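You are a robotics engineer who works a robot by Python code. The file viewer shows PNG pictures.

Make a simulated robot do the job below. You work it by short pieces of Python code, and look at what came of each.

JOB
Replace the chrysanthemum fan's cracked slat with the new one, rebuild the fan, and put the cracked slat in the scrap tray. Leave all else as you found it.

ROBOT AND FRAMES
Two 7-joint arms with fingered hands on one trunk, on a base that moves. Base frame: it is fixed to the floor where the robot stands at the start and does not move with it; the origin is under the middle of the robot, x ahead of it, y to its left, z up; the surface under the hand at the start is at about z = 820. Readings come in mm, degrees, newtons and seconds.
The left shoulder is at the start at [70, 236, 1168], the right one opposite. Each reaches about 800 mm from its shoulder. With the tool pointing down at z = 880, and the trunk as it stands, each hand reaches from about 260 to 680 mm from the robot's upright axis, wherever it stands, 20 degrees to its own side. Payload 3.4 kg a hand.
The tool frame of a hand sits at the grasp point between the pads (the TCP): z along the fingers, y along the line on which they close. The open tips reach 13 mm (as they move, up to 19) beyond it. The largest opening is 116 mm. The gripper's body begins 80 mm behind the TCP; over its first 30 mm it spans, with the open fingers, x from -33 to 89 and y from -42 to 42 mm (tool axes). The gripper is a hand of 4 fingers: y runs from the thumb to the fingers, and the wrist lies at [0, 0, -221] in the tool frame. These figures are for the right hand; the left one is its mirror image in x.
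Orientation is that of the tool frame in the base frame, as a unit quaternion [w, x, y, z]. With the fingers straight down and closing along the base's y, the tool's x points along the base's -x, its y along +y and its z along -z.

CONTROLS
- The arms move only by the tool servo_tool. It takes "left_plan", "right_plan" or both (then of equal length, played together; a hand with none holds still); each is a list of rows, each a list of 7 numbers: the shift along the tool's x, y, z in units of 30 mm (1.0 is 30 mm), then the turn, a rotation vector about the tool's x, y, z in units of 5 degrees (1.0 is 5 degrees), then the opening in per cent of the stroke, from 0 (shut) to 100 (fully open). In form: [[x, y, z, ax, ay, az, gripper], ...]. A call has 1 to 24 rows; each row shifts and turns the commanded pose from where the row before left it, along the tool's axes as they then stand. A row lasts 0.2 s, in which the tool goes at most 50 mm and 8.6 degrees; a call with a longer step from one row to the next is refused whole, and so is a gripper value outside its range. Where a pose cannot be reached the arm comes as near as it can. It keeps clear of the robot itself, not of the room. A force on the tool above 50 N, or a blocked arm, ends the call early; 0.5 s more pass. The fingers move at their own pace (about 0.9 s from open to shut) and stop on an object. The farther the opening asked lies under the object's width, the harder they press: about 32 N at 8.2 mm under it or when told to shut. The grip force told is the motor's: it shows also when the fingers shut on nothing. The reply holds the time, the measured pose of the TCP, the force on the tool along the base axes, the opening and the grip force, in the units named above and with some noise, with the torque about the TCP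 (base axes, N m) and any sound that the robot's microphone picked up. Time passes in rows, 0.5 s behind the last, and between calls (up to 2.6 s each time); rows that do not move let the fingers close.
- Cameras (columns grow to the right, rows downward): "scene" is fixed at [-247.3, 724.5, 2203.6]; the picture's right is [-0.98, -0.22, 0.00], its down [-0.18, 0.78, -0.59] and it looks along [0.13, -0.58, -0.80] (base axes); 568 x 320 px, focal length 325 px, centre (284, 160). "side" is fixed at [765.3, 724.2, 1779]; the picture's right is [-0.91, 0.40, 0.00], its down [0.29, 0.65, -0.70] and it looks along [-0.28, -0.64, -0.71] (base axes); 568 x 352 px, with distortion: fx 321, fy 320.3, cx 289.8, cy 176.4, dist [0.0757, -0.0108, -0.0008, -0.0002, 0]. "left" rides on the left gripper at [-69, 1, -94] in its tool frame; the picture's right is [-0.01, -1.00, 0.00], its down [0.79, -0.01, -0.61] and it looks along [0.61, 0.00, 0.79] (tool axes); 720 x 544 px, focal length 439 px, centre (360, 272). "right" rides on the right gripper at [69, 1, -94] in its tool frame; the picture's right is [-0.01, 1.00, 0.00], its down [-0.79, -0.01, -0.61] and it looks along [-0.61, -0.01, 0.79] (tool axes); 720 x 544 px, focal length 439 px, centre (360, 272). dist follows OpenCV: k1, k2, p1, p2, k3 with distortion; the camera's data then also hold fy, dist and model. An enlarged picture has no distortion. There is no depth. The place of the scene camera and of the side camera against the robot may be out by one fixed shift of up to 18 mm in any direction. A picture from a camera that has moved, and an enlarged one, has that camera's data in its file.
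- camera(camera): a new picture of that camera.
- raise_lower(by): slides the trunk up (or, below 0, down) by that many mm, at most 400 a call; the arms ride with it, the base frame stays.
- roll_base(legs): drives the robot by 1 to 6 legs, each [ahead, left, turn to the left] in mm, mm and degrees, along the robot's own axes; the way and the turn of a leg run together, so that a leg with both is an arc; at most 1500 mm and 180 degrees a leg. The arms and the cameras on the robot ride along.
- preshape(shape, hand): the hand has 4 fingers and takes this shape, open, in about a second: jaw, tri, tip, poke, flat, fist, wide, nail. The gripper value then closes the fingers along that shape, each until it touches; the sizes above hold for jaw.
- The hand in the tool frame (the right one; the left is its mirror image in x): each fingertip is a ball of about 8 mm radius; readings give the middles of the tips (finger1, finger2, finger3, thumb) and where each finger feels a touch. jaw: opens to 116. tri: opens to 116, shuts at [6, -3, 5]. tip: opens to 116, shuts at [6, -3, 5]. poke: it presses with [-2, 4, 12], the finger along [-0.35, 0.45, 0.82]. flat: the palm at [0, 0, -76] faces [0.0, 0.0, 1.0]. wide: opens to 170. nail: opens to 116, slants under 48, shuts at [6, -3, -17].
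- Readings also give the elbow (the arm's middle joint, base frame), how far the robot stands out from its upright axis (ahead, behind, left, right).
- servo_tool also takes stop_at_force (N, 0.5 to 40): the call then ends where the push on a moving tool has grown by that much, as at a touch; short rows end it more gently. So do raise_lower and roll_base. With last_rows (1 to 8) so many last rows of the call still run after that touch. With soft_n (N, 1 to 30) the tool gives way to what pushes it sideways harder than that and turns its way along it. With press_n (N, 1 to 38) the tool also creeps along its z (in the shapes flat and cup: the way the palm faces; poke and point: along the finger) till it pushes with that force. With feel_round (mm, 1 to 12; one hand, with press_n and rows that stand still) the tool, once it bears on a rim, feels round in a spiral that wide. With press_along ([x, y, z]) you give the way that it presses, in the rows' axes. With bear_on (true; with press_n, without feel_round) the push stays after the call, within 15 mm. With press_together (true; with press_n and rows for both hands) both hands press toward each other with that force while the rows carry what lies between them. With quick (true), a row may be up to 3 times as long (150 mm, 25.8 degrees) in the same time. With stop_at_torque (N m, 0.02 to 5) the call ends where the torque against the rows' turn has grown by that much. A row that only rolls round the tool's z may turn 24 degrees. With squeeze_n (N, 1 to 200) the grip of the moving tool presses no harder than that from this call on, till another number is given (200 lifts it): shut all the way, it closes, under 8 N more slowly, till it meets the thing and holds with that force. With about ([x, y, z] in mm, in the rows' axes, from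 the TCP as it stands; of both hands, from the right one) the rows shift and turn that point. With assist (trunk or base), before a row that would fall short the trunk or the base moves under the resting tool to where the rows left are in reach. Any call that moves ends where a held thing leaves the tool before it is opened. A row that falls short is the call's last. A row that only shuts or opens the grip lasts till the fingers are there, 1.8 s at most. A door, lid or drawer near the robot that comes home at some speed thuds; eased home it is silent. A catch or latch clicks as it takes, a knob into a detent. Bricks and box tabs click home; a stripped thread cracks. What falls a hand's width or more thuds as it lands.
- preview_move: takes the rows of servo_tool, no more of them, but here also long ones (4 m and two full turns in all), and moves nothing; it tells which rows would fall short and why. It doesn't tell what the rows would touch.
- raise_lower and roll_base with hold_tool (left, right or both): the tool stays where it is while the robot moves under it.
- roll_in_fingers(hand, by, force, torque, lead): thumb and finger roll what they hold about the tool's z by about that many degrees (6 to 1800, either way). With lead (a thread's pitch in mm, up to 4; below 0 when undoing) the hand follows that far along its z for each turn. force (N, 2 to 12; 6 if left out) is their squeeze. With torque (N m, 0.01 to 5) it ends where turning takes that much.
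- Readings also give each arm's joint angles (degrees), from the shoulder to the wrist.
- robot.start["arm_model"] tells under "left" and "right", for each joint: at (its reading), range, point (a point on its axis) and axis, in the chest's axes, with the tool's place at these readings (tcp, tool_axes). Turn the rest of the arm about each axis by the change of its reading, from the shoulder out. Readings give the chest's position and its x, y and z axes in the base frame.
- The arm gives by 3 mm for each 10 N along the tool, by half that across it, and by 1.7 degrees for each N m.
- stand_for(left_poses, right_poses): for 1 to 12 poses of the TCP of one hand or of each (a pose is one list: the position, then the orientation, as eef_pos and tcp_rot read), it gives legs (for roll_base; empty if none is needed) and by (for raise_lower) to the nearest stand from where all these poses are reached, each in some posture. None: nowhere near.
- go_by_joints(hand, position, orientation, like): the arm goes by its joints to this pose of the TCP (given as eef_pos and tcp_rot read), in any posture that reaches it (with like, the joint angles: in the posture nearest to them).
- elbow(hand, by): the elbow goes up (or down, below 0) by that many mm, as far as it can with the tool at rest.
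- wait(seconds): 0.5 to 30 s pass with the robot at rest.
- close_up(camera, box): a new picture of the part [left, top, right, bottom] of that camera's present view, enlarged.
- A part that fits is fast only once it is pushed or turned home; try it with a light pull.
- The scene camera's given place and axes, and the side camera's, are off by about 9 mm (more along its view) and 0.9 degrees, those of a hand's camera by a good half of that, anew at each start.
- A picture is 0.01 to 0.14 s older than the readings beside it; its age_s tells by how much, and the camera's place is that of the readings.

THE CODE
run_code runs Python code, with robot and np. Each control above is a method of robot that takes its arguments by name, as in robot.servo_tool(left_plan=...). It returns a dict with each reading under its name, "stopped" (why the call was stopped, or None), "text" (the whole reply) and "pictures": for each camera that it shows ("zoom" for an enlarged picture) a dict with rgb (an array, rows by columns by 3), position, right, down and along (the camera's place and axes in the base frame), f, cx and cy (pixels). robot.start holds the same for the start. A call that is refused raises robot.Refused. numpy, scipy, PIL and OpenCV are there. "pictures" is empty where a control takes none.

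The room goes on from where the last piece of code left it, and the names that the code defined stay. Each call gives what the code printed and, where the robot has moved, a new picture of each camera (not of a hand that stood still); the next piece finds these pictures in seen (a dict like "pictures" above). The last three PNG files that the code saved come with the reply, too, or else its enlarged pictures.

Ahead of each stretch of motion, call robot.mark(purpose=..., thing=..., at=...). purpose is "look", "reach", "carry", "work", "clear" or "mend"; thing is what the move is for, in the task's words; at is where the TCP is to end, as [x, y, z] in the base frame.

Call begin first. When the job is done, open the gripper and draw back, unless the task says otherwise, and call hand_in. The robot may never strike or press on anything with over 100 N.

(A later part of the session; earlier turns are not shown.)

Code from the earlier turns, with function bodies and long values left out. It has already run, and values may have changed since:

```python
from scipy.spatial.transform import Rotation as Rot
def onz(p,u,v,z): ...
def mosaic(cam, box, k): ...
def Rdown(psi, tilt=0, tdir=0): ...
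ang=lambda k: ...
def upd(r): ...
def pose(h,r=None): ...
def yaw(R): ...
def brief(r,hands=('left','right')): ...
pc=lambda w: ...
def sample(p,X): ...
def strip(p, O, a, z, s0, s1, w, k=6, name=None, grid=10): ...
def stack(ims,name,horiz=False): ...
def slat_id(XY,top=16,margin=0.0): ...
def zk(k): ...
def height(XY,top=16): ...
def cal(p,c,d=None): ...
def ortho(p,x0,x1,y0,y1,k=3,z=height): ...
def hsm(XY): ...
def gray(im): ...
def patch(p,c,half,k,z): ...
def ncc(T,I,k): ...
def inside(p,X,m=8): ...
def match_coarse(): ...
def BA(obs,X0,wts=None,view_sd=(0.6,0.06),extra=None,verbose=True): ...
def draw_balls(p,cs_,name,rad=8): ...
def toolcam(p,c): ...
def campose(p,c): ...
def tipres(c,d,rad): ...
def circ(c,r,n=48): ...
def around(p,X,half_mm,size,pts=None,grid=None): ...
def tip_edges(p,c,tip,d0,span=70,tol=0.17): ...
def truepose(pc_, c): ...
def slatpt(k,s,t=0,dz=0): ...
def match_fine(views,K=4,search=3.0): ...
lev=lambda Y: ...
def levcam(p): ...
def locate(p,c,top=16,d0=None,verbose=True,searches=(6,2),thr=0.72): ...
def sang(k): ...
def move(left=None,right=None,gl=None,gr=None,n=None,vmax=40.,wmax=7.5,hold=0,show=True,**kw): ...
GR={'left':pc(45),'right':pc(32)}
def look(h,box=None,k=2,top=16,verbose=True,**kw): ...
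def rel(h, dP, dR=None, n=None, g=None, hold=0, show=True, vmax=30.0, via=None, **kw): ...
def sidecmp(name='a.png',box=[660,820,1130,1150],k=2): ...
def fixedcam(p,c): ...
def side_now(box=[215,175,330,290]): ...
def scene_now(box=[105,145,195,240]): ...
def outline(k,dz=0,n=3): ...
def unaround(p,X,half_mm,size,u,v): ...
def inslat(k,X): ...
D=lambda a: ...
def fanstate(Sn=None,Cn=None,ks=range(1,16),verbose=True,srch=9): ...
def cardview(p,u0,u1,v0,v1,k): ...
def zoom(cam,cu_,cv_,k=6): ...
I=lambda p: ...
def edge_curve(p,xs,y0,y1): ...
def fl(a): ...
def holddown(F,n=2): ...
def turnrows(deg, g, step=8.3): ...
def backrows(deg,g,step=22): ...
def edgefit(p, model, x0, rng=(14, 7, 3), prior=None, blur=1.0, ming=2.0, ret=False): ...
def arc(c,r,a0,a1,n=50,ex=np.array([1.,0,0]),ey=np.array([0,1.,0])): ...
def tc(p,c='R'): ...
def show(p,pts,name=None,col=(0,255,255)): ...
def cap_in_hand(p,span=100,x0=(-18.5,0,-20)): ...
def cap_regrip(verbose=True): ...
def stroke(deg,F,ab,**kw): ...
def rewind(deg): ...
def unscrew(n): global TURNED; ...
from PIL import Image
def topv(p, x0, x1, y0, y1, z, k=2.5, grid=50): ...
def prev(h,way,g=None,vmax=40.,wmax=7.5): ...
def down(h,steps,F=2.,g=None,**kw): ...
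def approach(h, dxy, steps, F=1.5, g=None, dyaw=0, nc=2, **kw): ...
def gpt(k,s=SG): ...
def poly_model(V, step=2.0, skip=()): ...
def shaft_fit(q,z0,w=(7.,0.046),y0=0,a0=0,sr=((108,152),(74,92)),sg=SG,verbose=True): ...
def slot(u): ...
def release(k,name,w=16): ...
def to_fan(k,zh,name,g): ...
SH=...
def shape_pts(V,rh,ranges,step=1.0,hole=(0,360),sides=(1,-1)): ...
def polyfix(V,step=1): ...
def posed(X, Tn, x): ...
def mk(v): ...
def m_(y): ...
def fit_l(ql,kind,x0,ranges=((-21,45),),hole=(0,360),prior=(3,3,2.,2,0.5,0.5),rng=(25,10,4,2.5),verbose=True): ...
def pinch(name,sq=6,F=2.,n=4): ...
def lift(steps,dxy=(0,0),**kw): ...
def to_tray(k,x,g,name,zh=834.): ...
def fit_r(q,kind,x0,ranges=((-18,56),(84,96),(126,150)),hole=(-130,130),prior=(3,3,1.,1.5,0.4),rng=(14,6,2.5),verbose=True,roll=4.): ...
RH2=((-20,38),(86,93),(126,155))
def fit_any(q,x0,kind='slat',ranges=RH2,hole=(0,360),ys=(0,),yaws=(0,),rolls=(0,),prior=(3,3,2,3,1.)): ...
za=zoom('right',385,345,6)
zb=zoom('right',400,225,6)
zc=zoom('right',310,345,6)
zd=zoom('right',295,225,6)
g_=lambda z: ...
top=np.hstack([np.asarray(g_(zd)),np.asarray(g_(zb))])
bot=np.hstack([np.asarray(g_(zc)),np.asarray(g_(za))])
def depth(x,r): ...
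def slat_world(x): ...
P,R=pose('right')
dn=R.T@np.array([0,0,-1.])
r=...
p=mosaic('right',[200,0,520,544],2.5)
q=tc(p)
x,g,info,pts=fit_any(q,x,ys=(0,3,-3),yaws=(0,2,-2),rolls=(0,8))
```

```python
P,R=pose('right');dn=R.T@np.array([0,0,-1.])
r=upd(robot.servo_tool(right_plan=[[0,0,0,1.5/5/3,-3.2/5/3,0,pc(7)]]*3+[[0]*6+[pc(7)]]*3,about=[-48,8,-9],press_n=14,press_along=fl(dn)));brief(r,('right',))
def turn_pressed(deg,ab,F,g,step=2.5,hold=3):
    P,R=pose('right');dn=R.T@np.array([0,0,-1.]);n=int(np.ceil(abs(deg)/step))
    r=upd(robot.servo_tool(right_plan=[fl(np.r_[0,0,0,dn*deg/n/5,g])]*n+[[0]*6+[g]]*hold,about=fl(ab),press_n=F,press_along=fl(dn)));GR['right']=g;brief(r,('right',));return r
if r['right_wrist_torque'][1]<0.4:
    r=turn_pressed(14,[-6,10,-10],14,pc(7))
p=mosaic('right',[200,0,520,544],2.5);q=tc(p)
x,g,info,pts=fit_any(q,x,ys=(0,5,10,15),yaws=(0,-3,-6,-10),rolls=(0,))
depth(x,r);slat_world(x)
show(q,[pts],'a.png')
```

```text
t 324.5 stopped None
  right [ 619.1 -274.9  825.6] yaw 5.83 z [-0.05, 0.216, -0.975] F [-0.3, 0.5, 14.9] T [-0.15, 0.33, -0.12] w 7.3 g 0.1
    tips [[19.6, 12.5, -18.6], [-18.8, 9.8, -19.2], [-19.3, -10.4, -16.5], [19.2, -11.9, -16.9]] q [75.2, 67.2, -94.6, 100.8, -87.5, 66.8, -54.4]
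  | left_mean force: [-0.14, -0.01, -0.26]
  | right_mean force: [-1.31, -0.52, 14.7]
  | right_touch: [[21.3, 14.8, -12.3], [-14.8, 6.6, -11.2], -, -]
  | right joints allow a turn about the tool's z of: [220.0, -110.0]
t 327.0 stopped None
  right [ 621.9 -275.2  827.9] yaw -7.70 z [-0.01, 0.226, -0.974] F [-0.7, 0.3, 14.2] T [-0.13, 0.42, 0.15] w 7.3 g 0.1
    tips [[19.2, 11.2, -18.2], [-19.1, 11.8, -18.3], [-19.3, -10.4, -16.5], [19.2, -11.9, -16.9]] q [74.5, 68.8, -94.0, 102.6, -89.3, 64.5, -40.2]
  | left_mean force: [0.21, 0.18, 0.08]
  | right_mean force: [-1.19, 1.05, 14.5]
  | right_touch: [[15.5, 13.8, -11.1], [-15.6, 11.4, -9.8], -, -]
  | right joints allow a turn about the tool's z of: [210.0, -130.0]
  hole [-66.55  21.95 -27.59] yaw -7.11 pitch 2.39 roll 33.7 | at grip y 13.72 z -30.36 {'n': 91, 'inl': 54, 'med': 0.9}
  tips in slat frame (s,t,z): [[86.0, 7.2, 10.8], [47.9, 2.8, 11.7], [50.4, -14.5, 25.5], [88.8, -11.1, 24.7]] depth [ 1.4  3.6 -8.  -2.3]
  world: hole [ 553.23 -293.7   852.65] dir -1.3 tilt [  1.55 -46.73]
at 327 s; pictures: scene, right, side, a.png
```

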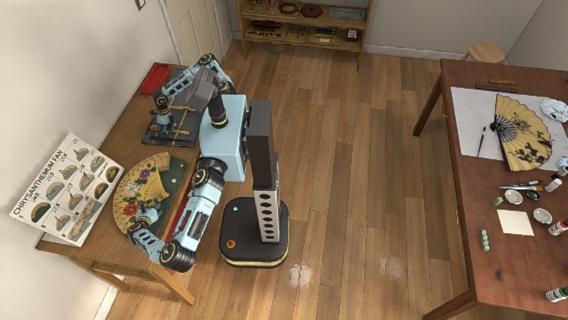

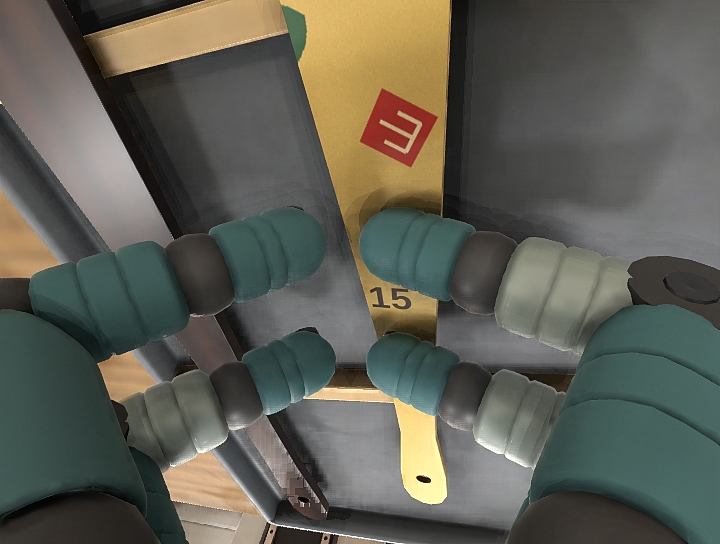

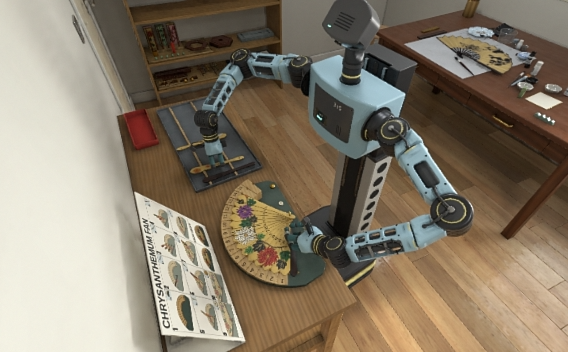

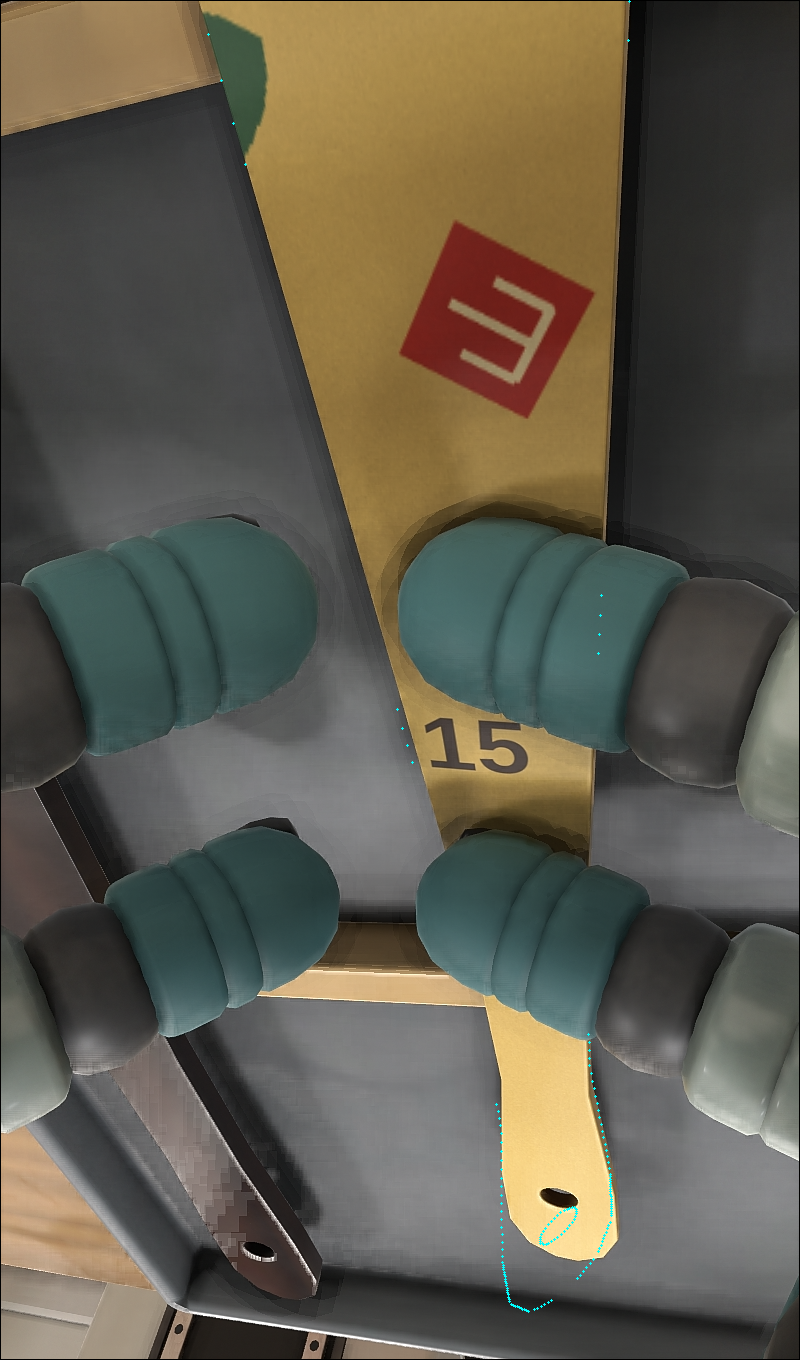

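```python
h_=onz(q,558,1197,-11.);print(h_)
x,g,info,pts=fit_any(q,np.r_[h_,-7.5,0.5,-13],ys=(0,),yaws=(0,-1,1,2,-2),rolls=(0,))
depth(x,r);slat_world(x)
show(q,[pts],'a.png')
```

```text
[-92.18  25.88 -11.  ]
  hole [-96.18  26.54  -9.24] yaw -8.05 pitch 0.92 roll -16.6 | at grip y 13.07 z -10.79 {'n': 184, 'inl': 172, 'med': 0.35}
  tips in slat frame (s,t,z): [[116.5, 3.0, -6.5], [78.5, -1.4, -8.6], [81.4, -23.0, -13.1], [119.7, -19.3, -11.8]] depth [  7.9   6.6 -14.8  -8.2]
  world: hole [ 523.05 -290.02  834.98] dir -0.1 tilt [0.34 3.59]
at 327 s; pictures: a.png
```

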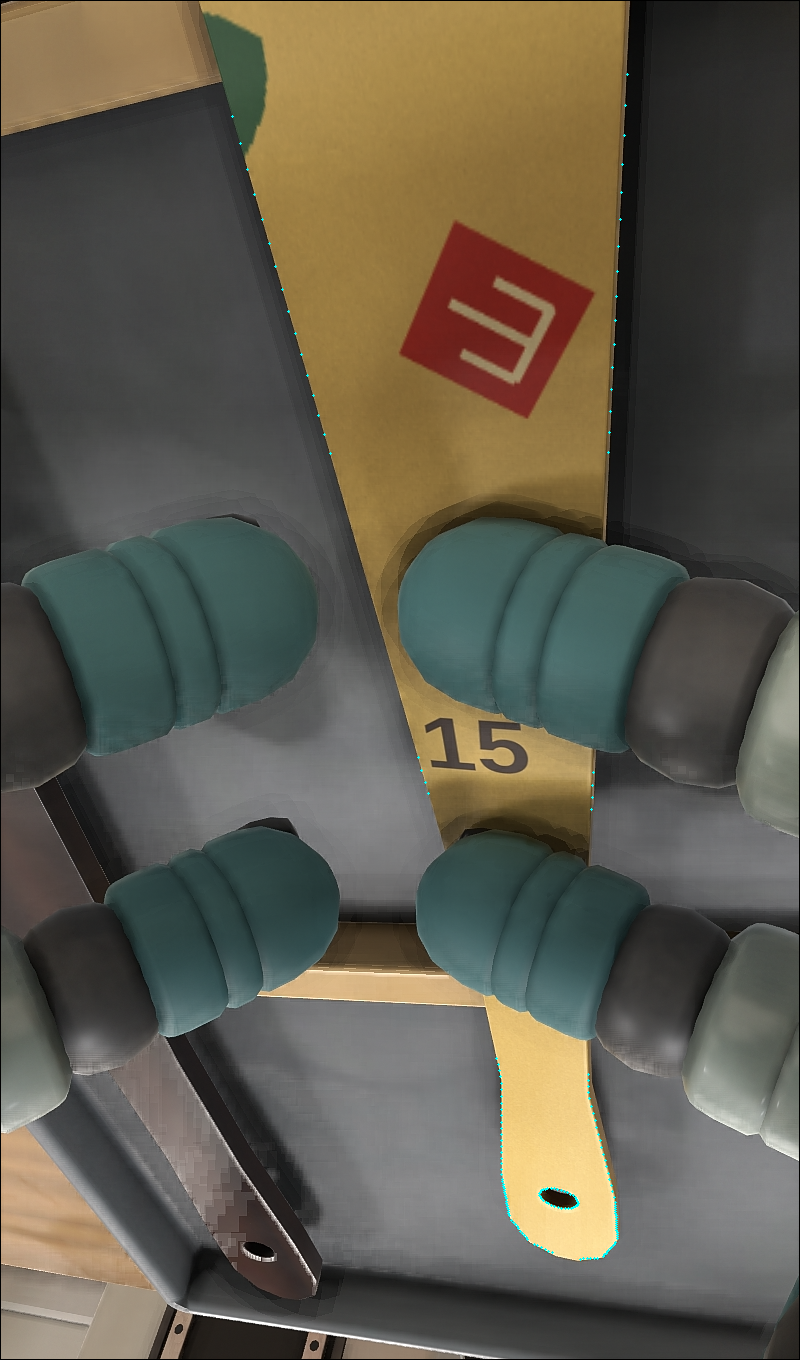

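```python
def predict(x,old):
    P0,R0=old;P,R=pose('right');Rm=R.T@R0@Rot.from_euler('ZYX',x[3:6],degrees=True).as_matrix()
    return np.r_[R.T@(P0+R0@x[:3]-P),Rot.from_matrix(Rm).as_euler('ZYX',degrees=True)]
old=pose('right')
r=turn_pressed(20,[-18,11,-10],14,pc(7))
p=mosaic('right',[200,0,680,544],2);q=tc(p)
x0=predict(x,old);print(x0)
x,g,info,pts=fit_any(q,x0,ys=(0,-3,3),yaws=(0,2,4,-2),rolls=(0,))
depth(x,r);slat_world(x)
show(q,[pts],'a.png')
```

```text
t 329.5 stopped None
  right [ 625.9 -282.1  828.5] yaw -27.51 z [0.076, 0.219, -0.973] F [1.9, 3.0, 15.1] T [-0.07, 0.34, 0.13] w 6.7 g 0.0
    tips [[19.2, 11.2, -18.2], [-19.5, 12.2, -16.8], [-19.3, -10.4, -16.5], [19.2, -11.9, -16.9]] q [73.5, 71.9, -93.5, 106.7, -94.6, 61.0, -17.8]
  | left_mean force: [0.08, -0.06, -0.04]
  | right_mean force: [2.14, 2.17, 15.12]
  | right_touch: [[16.0, 13.7, -10.7], [-14.2, 11.7, -8.8], -, -]
  | right joints allow a turn about the tool's z of: [190.0, -150.0]
[-87.73  52.28 -15.9  -27.27  -4.04 -16.25]
  hole [-92.33  50.49 -13.32] yaw -22.52 pitch -3.37 roll -17.9 | at grip y 15.19 z -7.89 {'n': 182, 'inl': 170, 'med': 0.22}
  tips in slat frame (s,t,z): [[117.6, 9.7, -9.3], [81.6, -4.6, -10.2], [90.4, -24.3, -16.8], [126.5, -10.8, -15.1]] depth [  1.2   3.7 -15.4   0.8]
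  world: hole [ 519.99 -285.8   833.03] dir -4.8 tilt [-0.06  4.93]
at 330 s; pictures: scene, right, side, a.png
```

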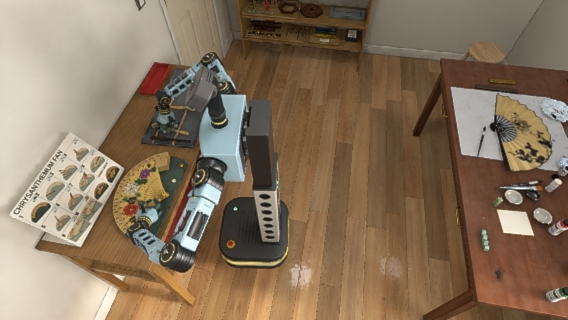

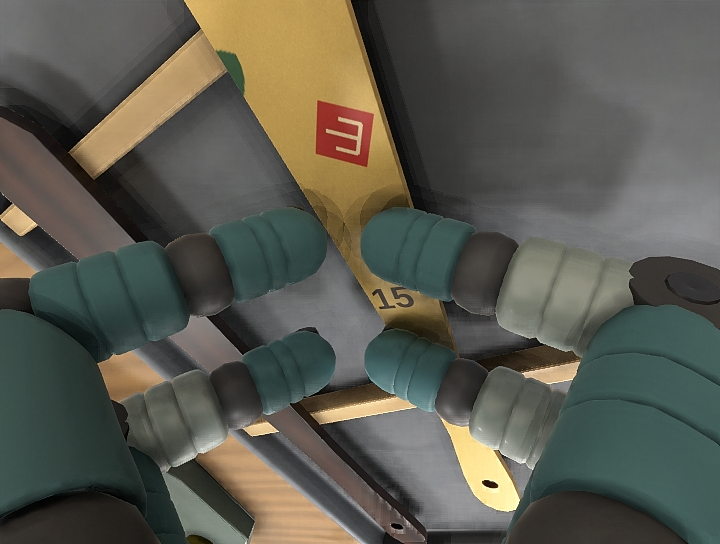

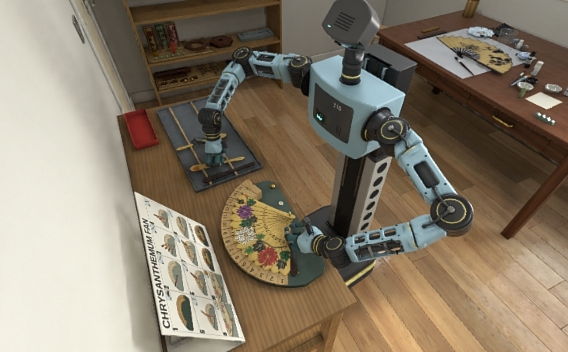

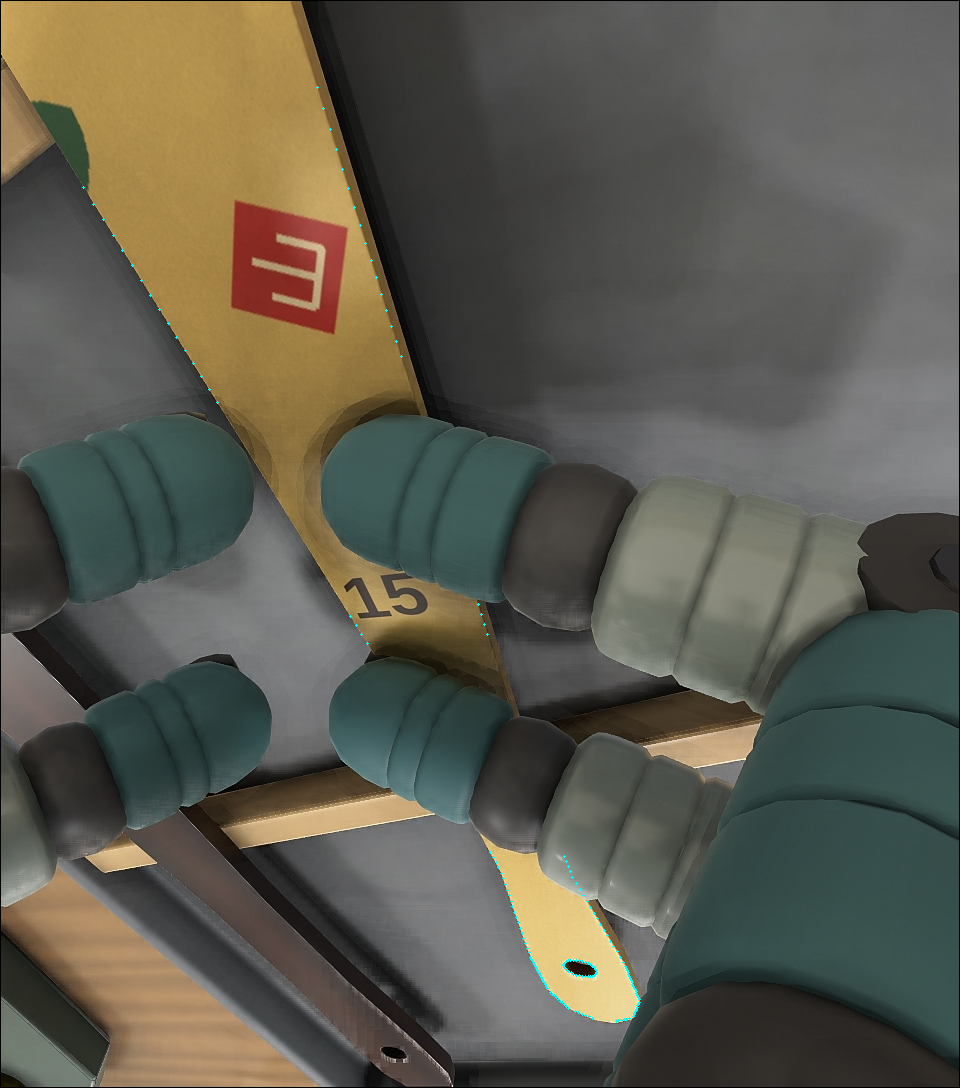

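```python
old=pose('right');P,R=old;dn=R.T@np.array([0,0,-1.]);pit=R.T@D(85)
n=5
pl=[fl(np.r_[0,0,0,(dn*12/n+(pit*0.6 if i<2 else 0))/5,pc(7)]) for i in range(n)]+[[0]*6+[pc(7)]]*2
r=upd(robot.servo_tool(right_plan=pl,about=[-25,14,-10],press_n=14,press_along=fl(dn)));brief(r,('right',))
p=mosaic('right',[200,0,680,544],2);q=tc(p)
x0=predict(x,old);print(x0)
x,g,info,pts=fit_any(q,x0,ys=(0,-3,3),yaws=(0,2,4,-2),rolls=(0,4),ranges=((-20,10),(86,93),(126,155)))
depth(x,r);slat_world(x)
stack([show(q,[pts]),g_(zoom('right',400,225,5))],'a.png',True)
```

```text
t 331.2 stopped None
  right [ 626.4 -288.3  828.2] yaw -39.69 z [0.102, 0.2, -0.975] F [2.0, 2.9, 15.2] T [-0.04, 0.24, 0.13] w 7.6 g 0.0
    tips [[19.2, 11.2, -18.2], [-19.0, 13.2, -16.8], [-19.3, -10.4, -16.5], [19.2, -11.9, -16.9]] q [72.9, 73.1, -93.0, 108.2, -97.1, 60.7, -4.6]
  | left_mean force: [-0.13, -0.07, -0.19]
  | right_mean force: [3.51, 2.6, 13.62]
  | right_touch: [[16.2, 13.8, -10.9], [-15.2, 11.4, -9.3], -, -]
  | right joints allow a turn about the tool's z of: [170.0, -160.0]
[-83.62  64.29 -15.09 -34.65  -4.94 -16.95]
  hole [-89.6   62.05 -12.23] yaw -29.17 pitch -2.91 roll -14.0 | at grip y 18.43 z -7.69 {'n': 115, 'inl': 99, 'med': 0.34}
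  tips in slat frame (s,t,z): [[119.3, 11.3, -9.6], [85.1, -5.8, -10.6], [96.4, -25.9, -15.9], [130.6, -8.4, -13.8]] depth [ -0.2   2.7 -16.5   3.5]
  world: hole [ 517.1  -279.75  831.03] dir -10.6 tilt [0.77 1.62]
at 331 s; pictures: scene, right, side, a.png
```

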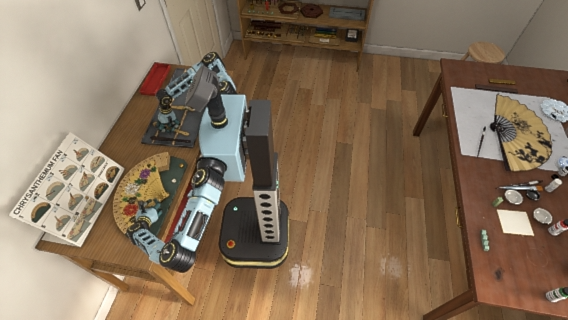

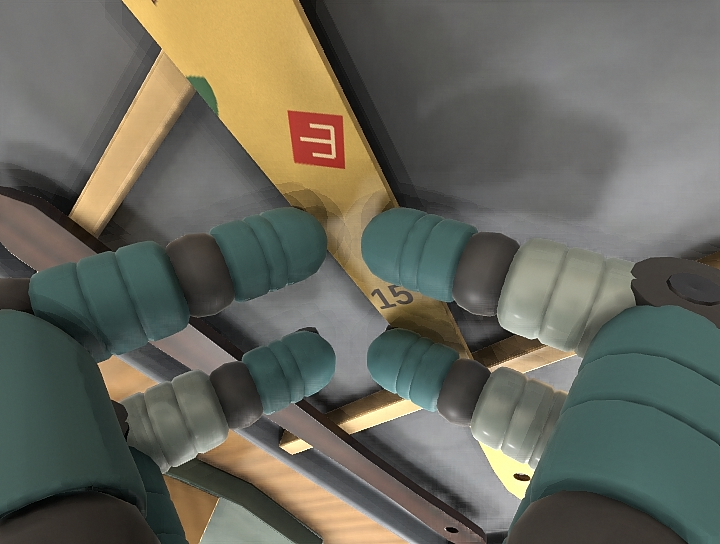

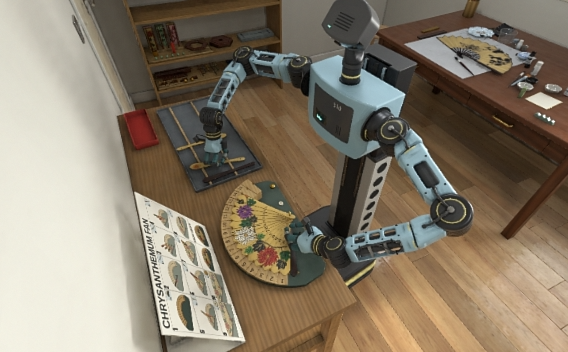

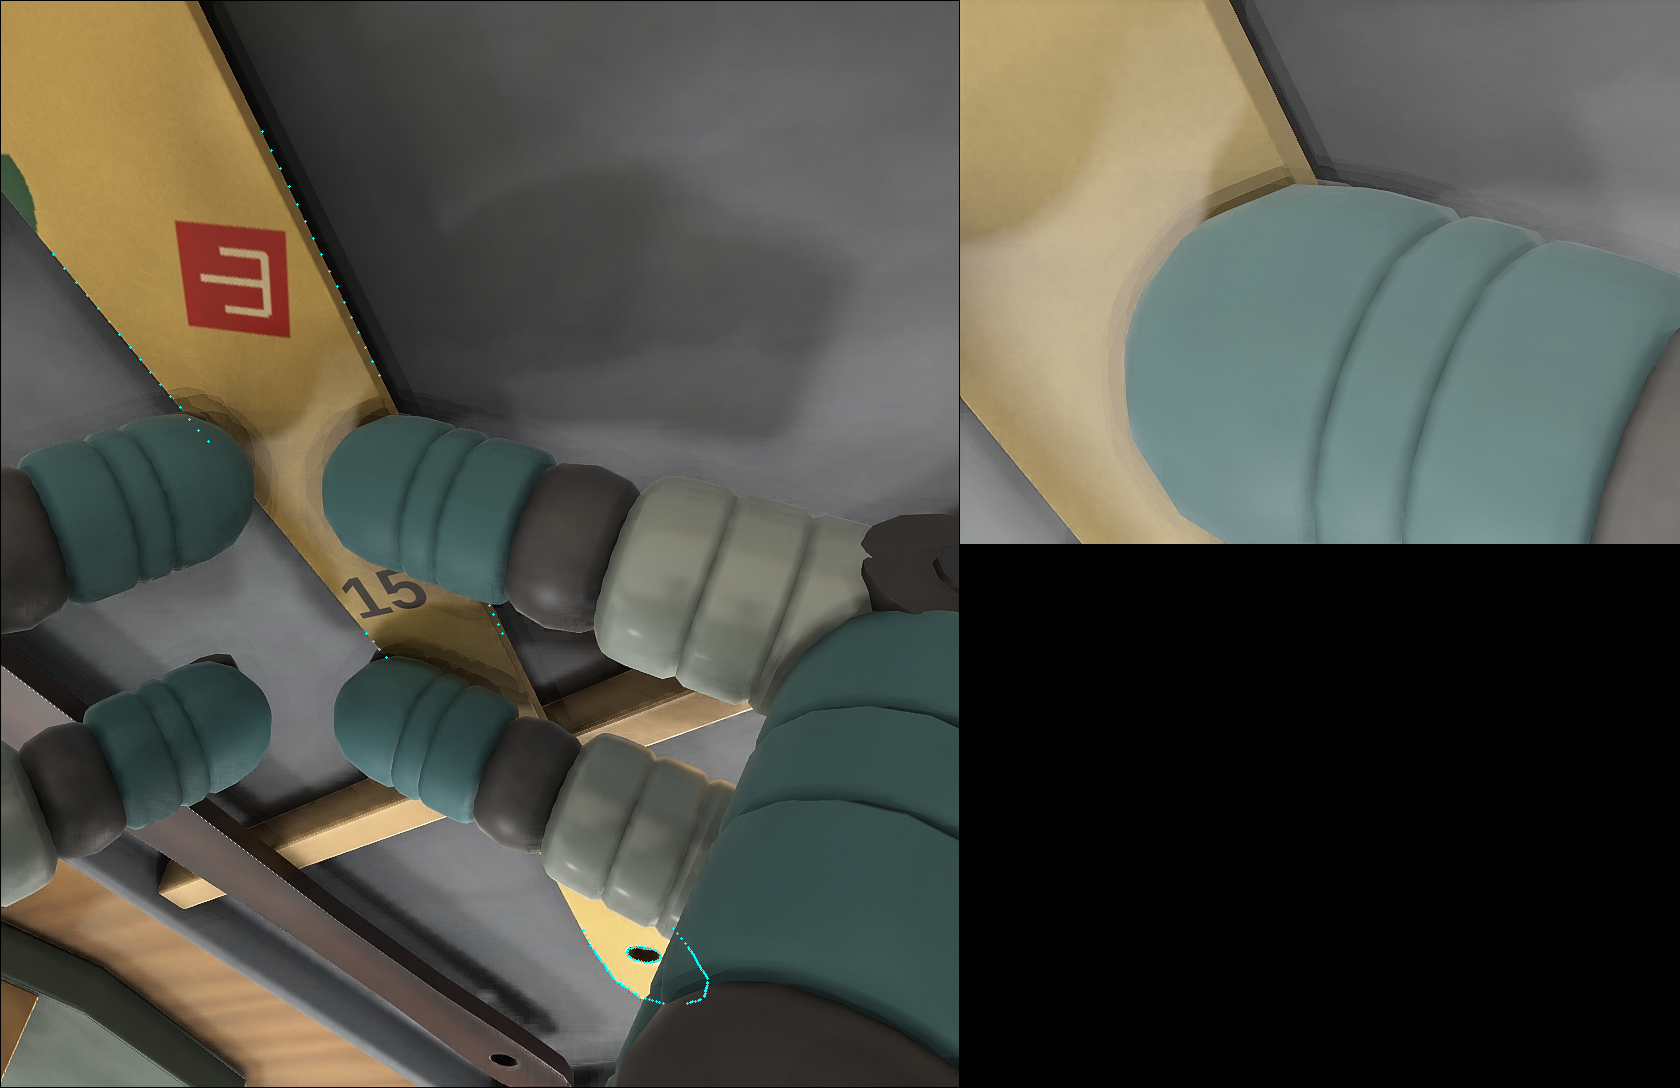

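```python
old=pose('right');P,R=old;dn=R.T@np.array([0,0,-1.]);pit=R.T@D(80)
n=7
pl=[fl(np.r_[0,0,0,(-dn*19/n-(pit*0.7 if i<2 else 0))/5,pc(7)]) for i in range(n)]+[[0]*6+[pc(7)]]*2
r=upd(robot.servo_tool(right_plan=pl,about=[20,12,-11],press_n=10,press_along=fl(dn)));brief(r,('right',))
p=mosaic('right',[200,0,680,544],2);q=tc(p)
x0=predict(x,old);print(x0)
x,g,info,pts=fit_any(q,x0,ys=(0,-3,3,6),yaws=(0,-2,2,-4),rolls=(0,-4))
depth(x,r);slat_world(x)
stack([show(q,[pts]),g_(zoom('right',400,225,5))],'a.png',True)
```

```text
t 333.6 stopped None
  right [ 618.6 -291.7  828.2] yaw -21.30 z [0.057, 0.218, -0.974] F [0.1, 2.9, 9.5] T [-0.03, 0.22, -0.04] w 7.0 g 0.0
    tips [[19.4, 11.9, -15.7], [-18.8, 11.4, -16.8], [-19.3, -10.4, -16.5], [19.2, -11.9, -16.9]] q [72.4, 73.8, -92.4, 107.4, -93.6, 61.9, -25.8]
  | left_mean force: [0.21, -0.13, 0.02]
  | right_mean force: [1.05, 2.45, 9.0]
  | right_touch: [[15.4, 16.7, -8.8], [-14.8, 7.7, -9.4], -, -]
  | right joints allow a turn about the tool's z of: [190.0, -140.0]
[-98.95  25.03  -5.99 -10.93  -0.19 -14.6 ]
  hole [-94.32  26.16  -9.44] yaw -10.39 pitch -0.51 roll -13.5 | at grip y 9.14 z -8.60 {'n': 184, 'inl': 174, 'med': 0.25}
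  tips in slat frame (s,t,z): [[114.4, 8.0, -5.6], [76.9, 1.0, -8.0], [80.3, -20.0, -12.8], [118.5, -14.5, -12.2]] depth [  2.7   6.9 -11.8  -3.5]
  world: hole [ 520.8  -283.21  834.02] dir -11.1 tilt [0.34 0.53]
at 334 s; pictures: scene, right, side, a.png
```

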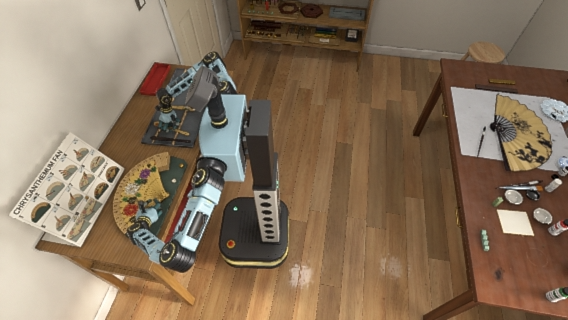

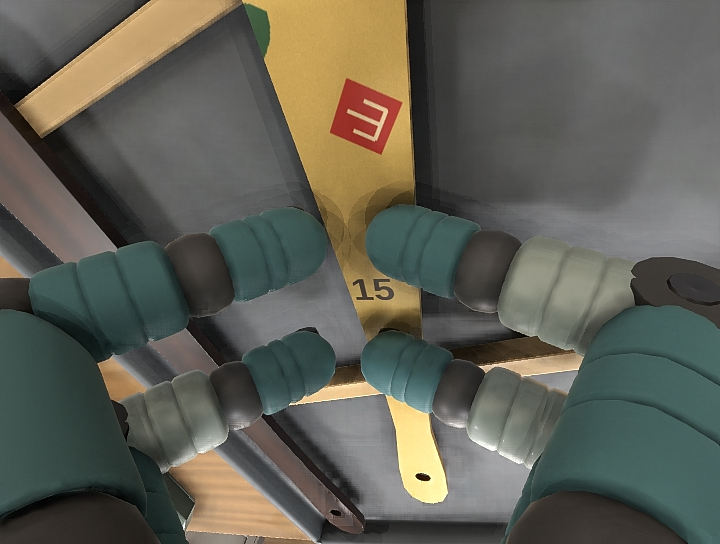

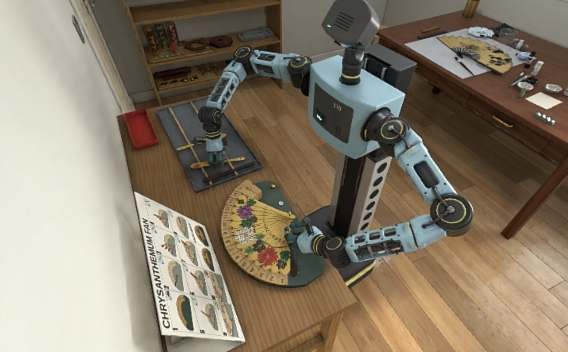

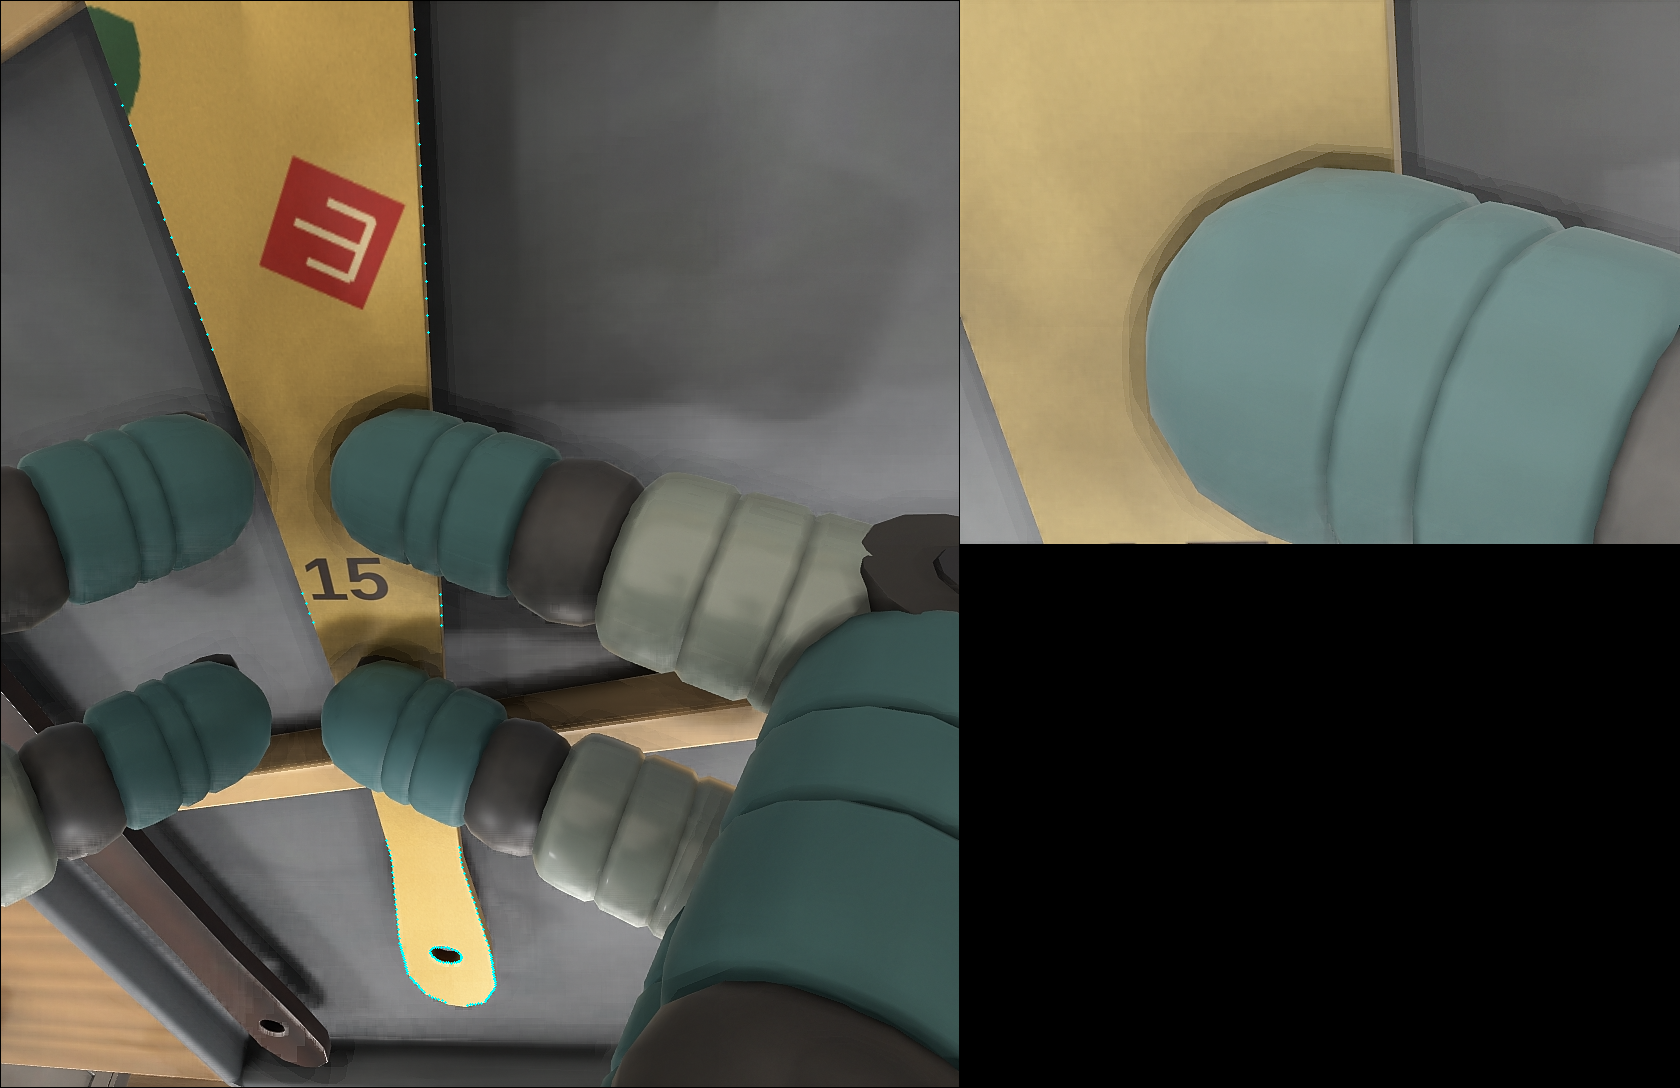

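```python
old=pose('right')
r=turn_pressed(18,[-15,9,-10],14,pc(7),hold=2)
p=mosaic('right',[200,0,680,544],2);q=tc(p)
x0=predict(x,old);print(x0)
x,g,info,pts=fit_any(q,x0,ys=(0,-3,3),yaws=(0,2,4,-2),rolls=(0,-4),ranges=((-20,20),(86,93),(126,155)))
depth(x,r);slat_world(x)
stack([show(q,[pts]),g_(zoom('right',400,225,5))],'a.png',True)
```

```text
t 335.8 stopped None
  right [ 618.5 -298.1  827.8] yaw -38.98 z [0.122, 0.195, -0.973] F [1.0, 0.2, 16.9] T [0.02, 0.33, 0.02] w 7.3 g 0.1
    tips [[19.0, 10.2, -18.4], [-19.4, 11.2, -18.1], [-19.3, -10.4, -16.5], [19.2, -11.9, -16.9]] q [71.1, 75.8, -91.9, 110.5, -98.7, 59.8, -5.4]
  | left_mean force: [0.11, 0.1, -0.11]
  | right_mean force: [0.99, -0.28, 16.17]
  | right_touch: [[16.4, 6.9, -9.4], [-17.7, 9.5, -8.6], -, -]
  | right joints allow a turn about the tool's z of: [170.0, -160.0]
[-85.46  47.7  -15.07 -27.67  -4.4  -12.96]
  hole [-85.43  45.62 -15.15] yaw -25.16 pitch -3.11 roll -13.2 | at grip y 9.35 z -10.52 {'n': 157, 'inl': 141, 'med': 0.38}
  tips in slat frame (s,t,z): [[109.2, 14.1, -6.1], [74.1, -1.4, -7.5], [83.5, -20.7, -10.9], [118.9, -5.5, -9.7]] depth [ -3.8   6.3 -12.2   5.6]
  world: hole [ 522.1  -281.67  834.57] dir -13.8 tilt [1.05 0.54]
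at 336 s; pictures: scene, right, side, a.png
```

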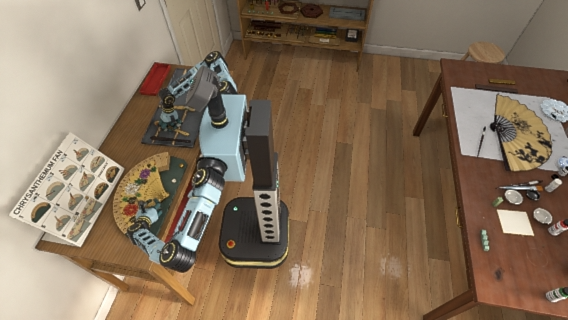

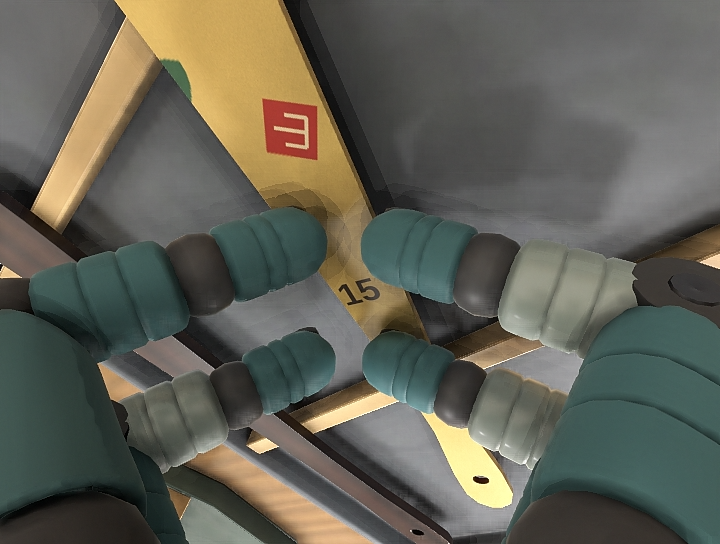

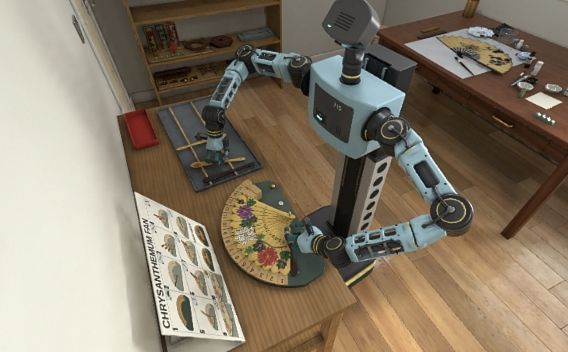

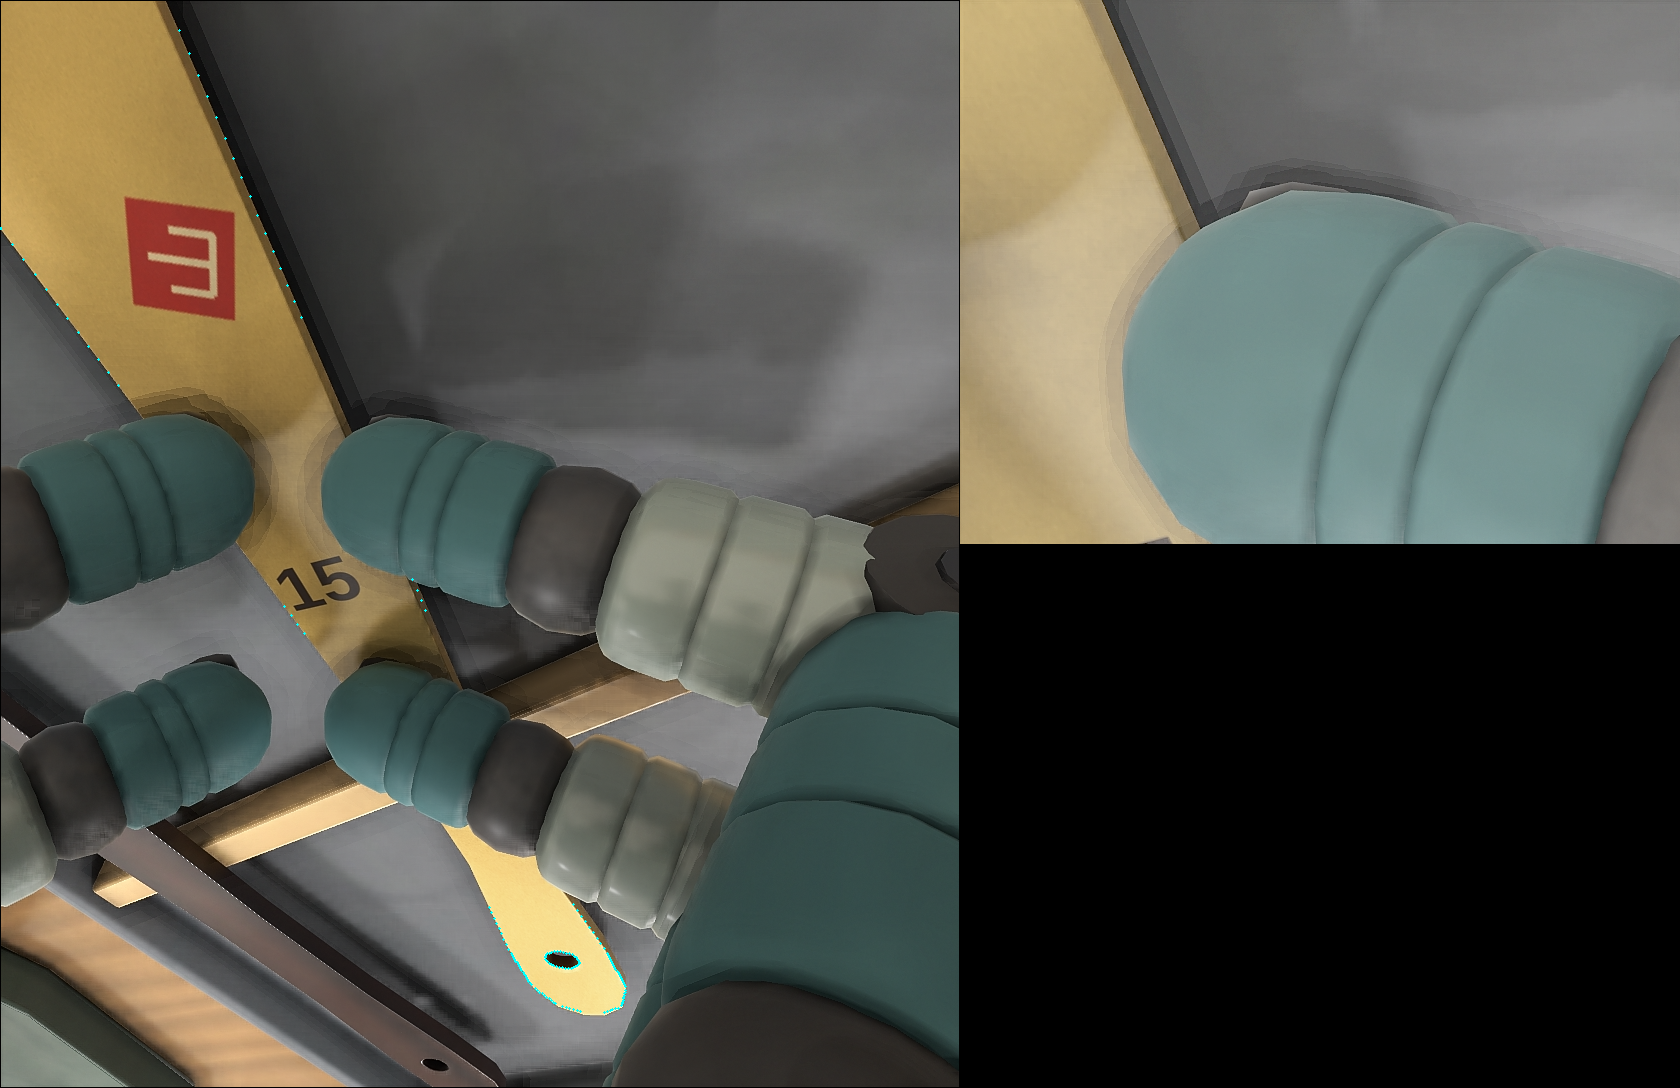

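```python
old=pose('right');P,R=old
robot.mark(purpose='clear',thing='slat 15',at=(P+[0,0,22]).tolist())
r=move(right=[(P+[0,0,8],R),(P+[0,2,22],Rdown(326))],gr=[pc(7),pc(7),pc(12)],vmax=6,wmax=5)
p=mosaic('right',[120,0,680,544],2);q=tc(p)
x0=predict(x,old);x0[2]-=4;print(x0)
x,g,info,pts=fit_any(q,x0,ys=(0,-3,3),yaws=(0,2,-2),rolls=(0,),ranges=((-20,30),(126,155)))
slat_world(x)
show(q,[pts],'a.png');I(zoom('side',210,165,6)).save('b.png')
```

```text
t 337.5 stopped None
  right [ 617.5 -297.1  843.3] yaw -34.30 z [0.001, -0.004, -1.0] F [0.2, -0.2, 0.4] T [-0.01, 0.0, 0.02] w 11.4 g 0.0
    tips [[19.1, 13.6, -16.7], [-18.8, 14.8, -16.7], [-19.8, -13.6, -17.0], [19.5, -13.8, -17.5]] q [75.5, 67.1, -91.5, 106.8, -100.1, 77.5, -4.7]
  | right joints allow a turn about the tool's z of: [170.0, -160.0]
[-87.53  40.99   4.59 -20.52   0.95  -0.3 ]
  hole [-123.25   52.17   26.62] yaw -20.11 pitch 2.53 roll -13.1 | at grip y 9.83 z 21.18 {'n': 129, 'inl': 100, 'med': 0.56}
  world: hole [ 486.3  -270.86  816.47] dir -14.2 tilt [ 2.63 13.3 ]
at 338 s; pictures: scene, right, side, a.png, b.png
```

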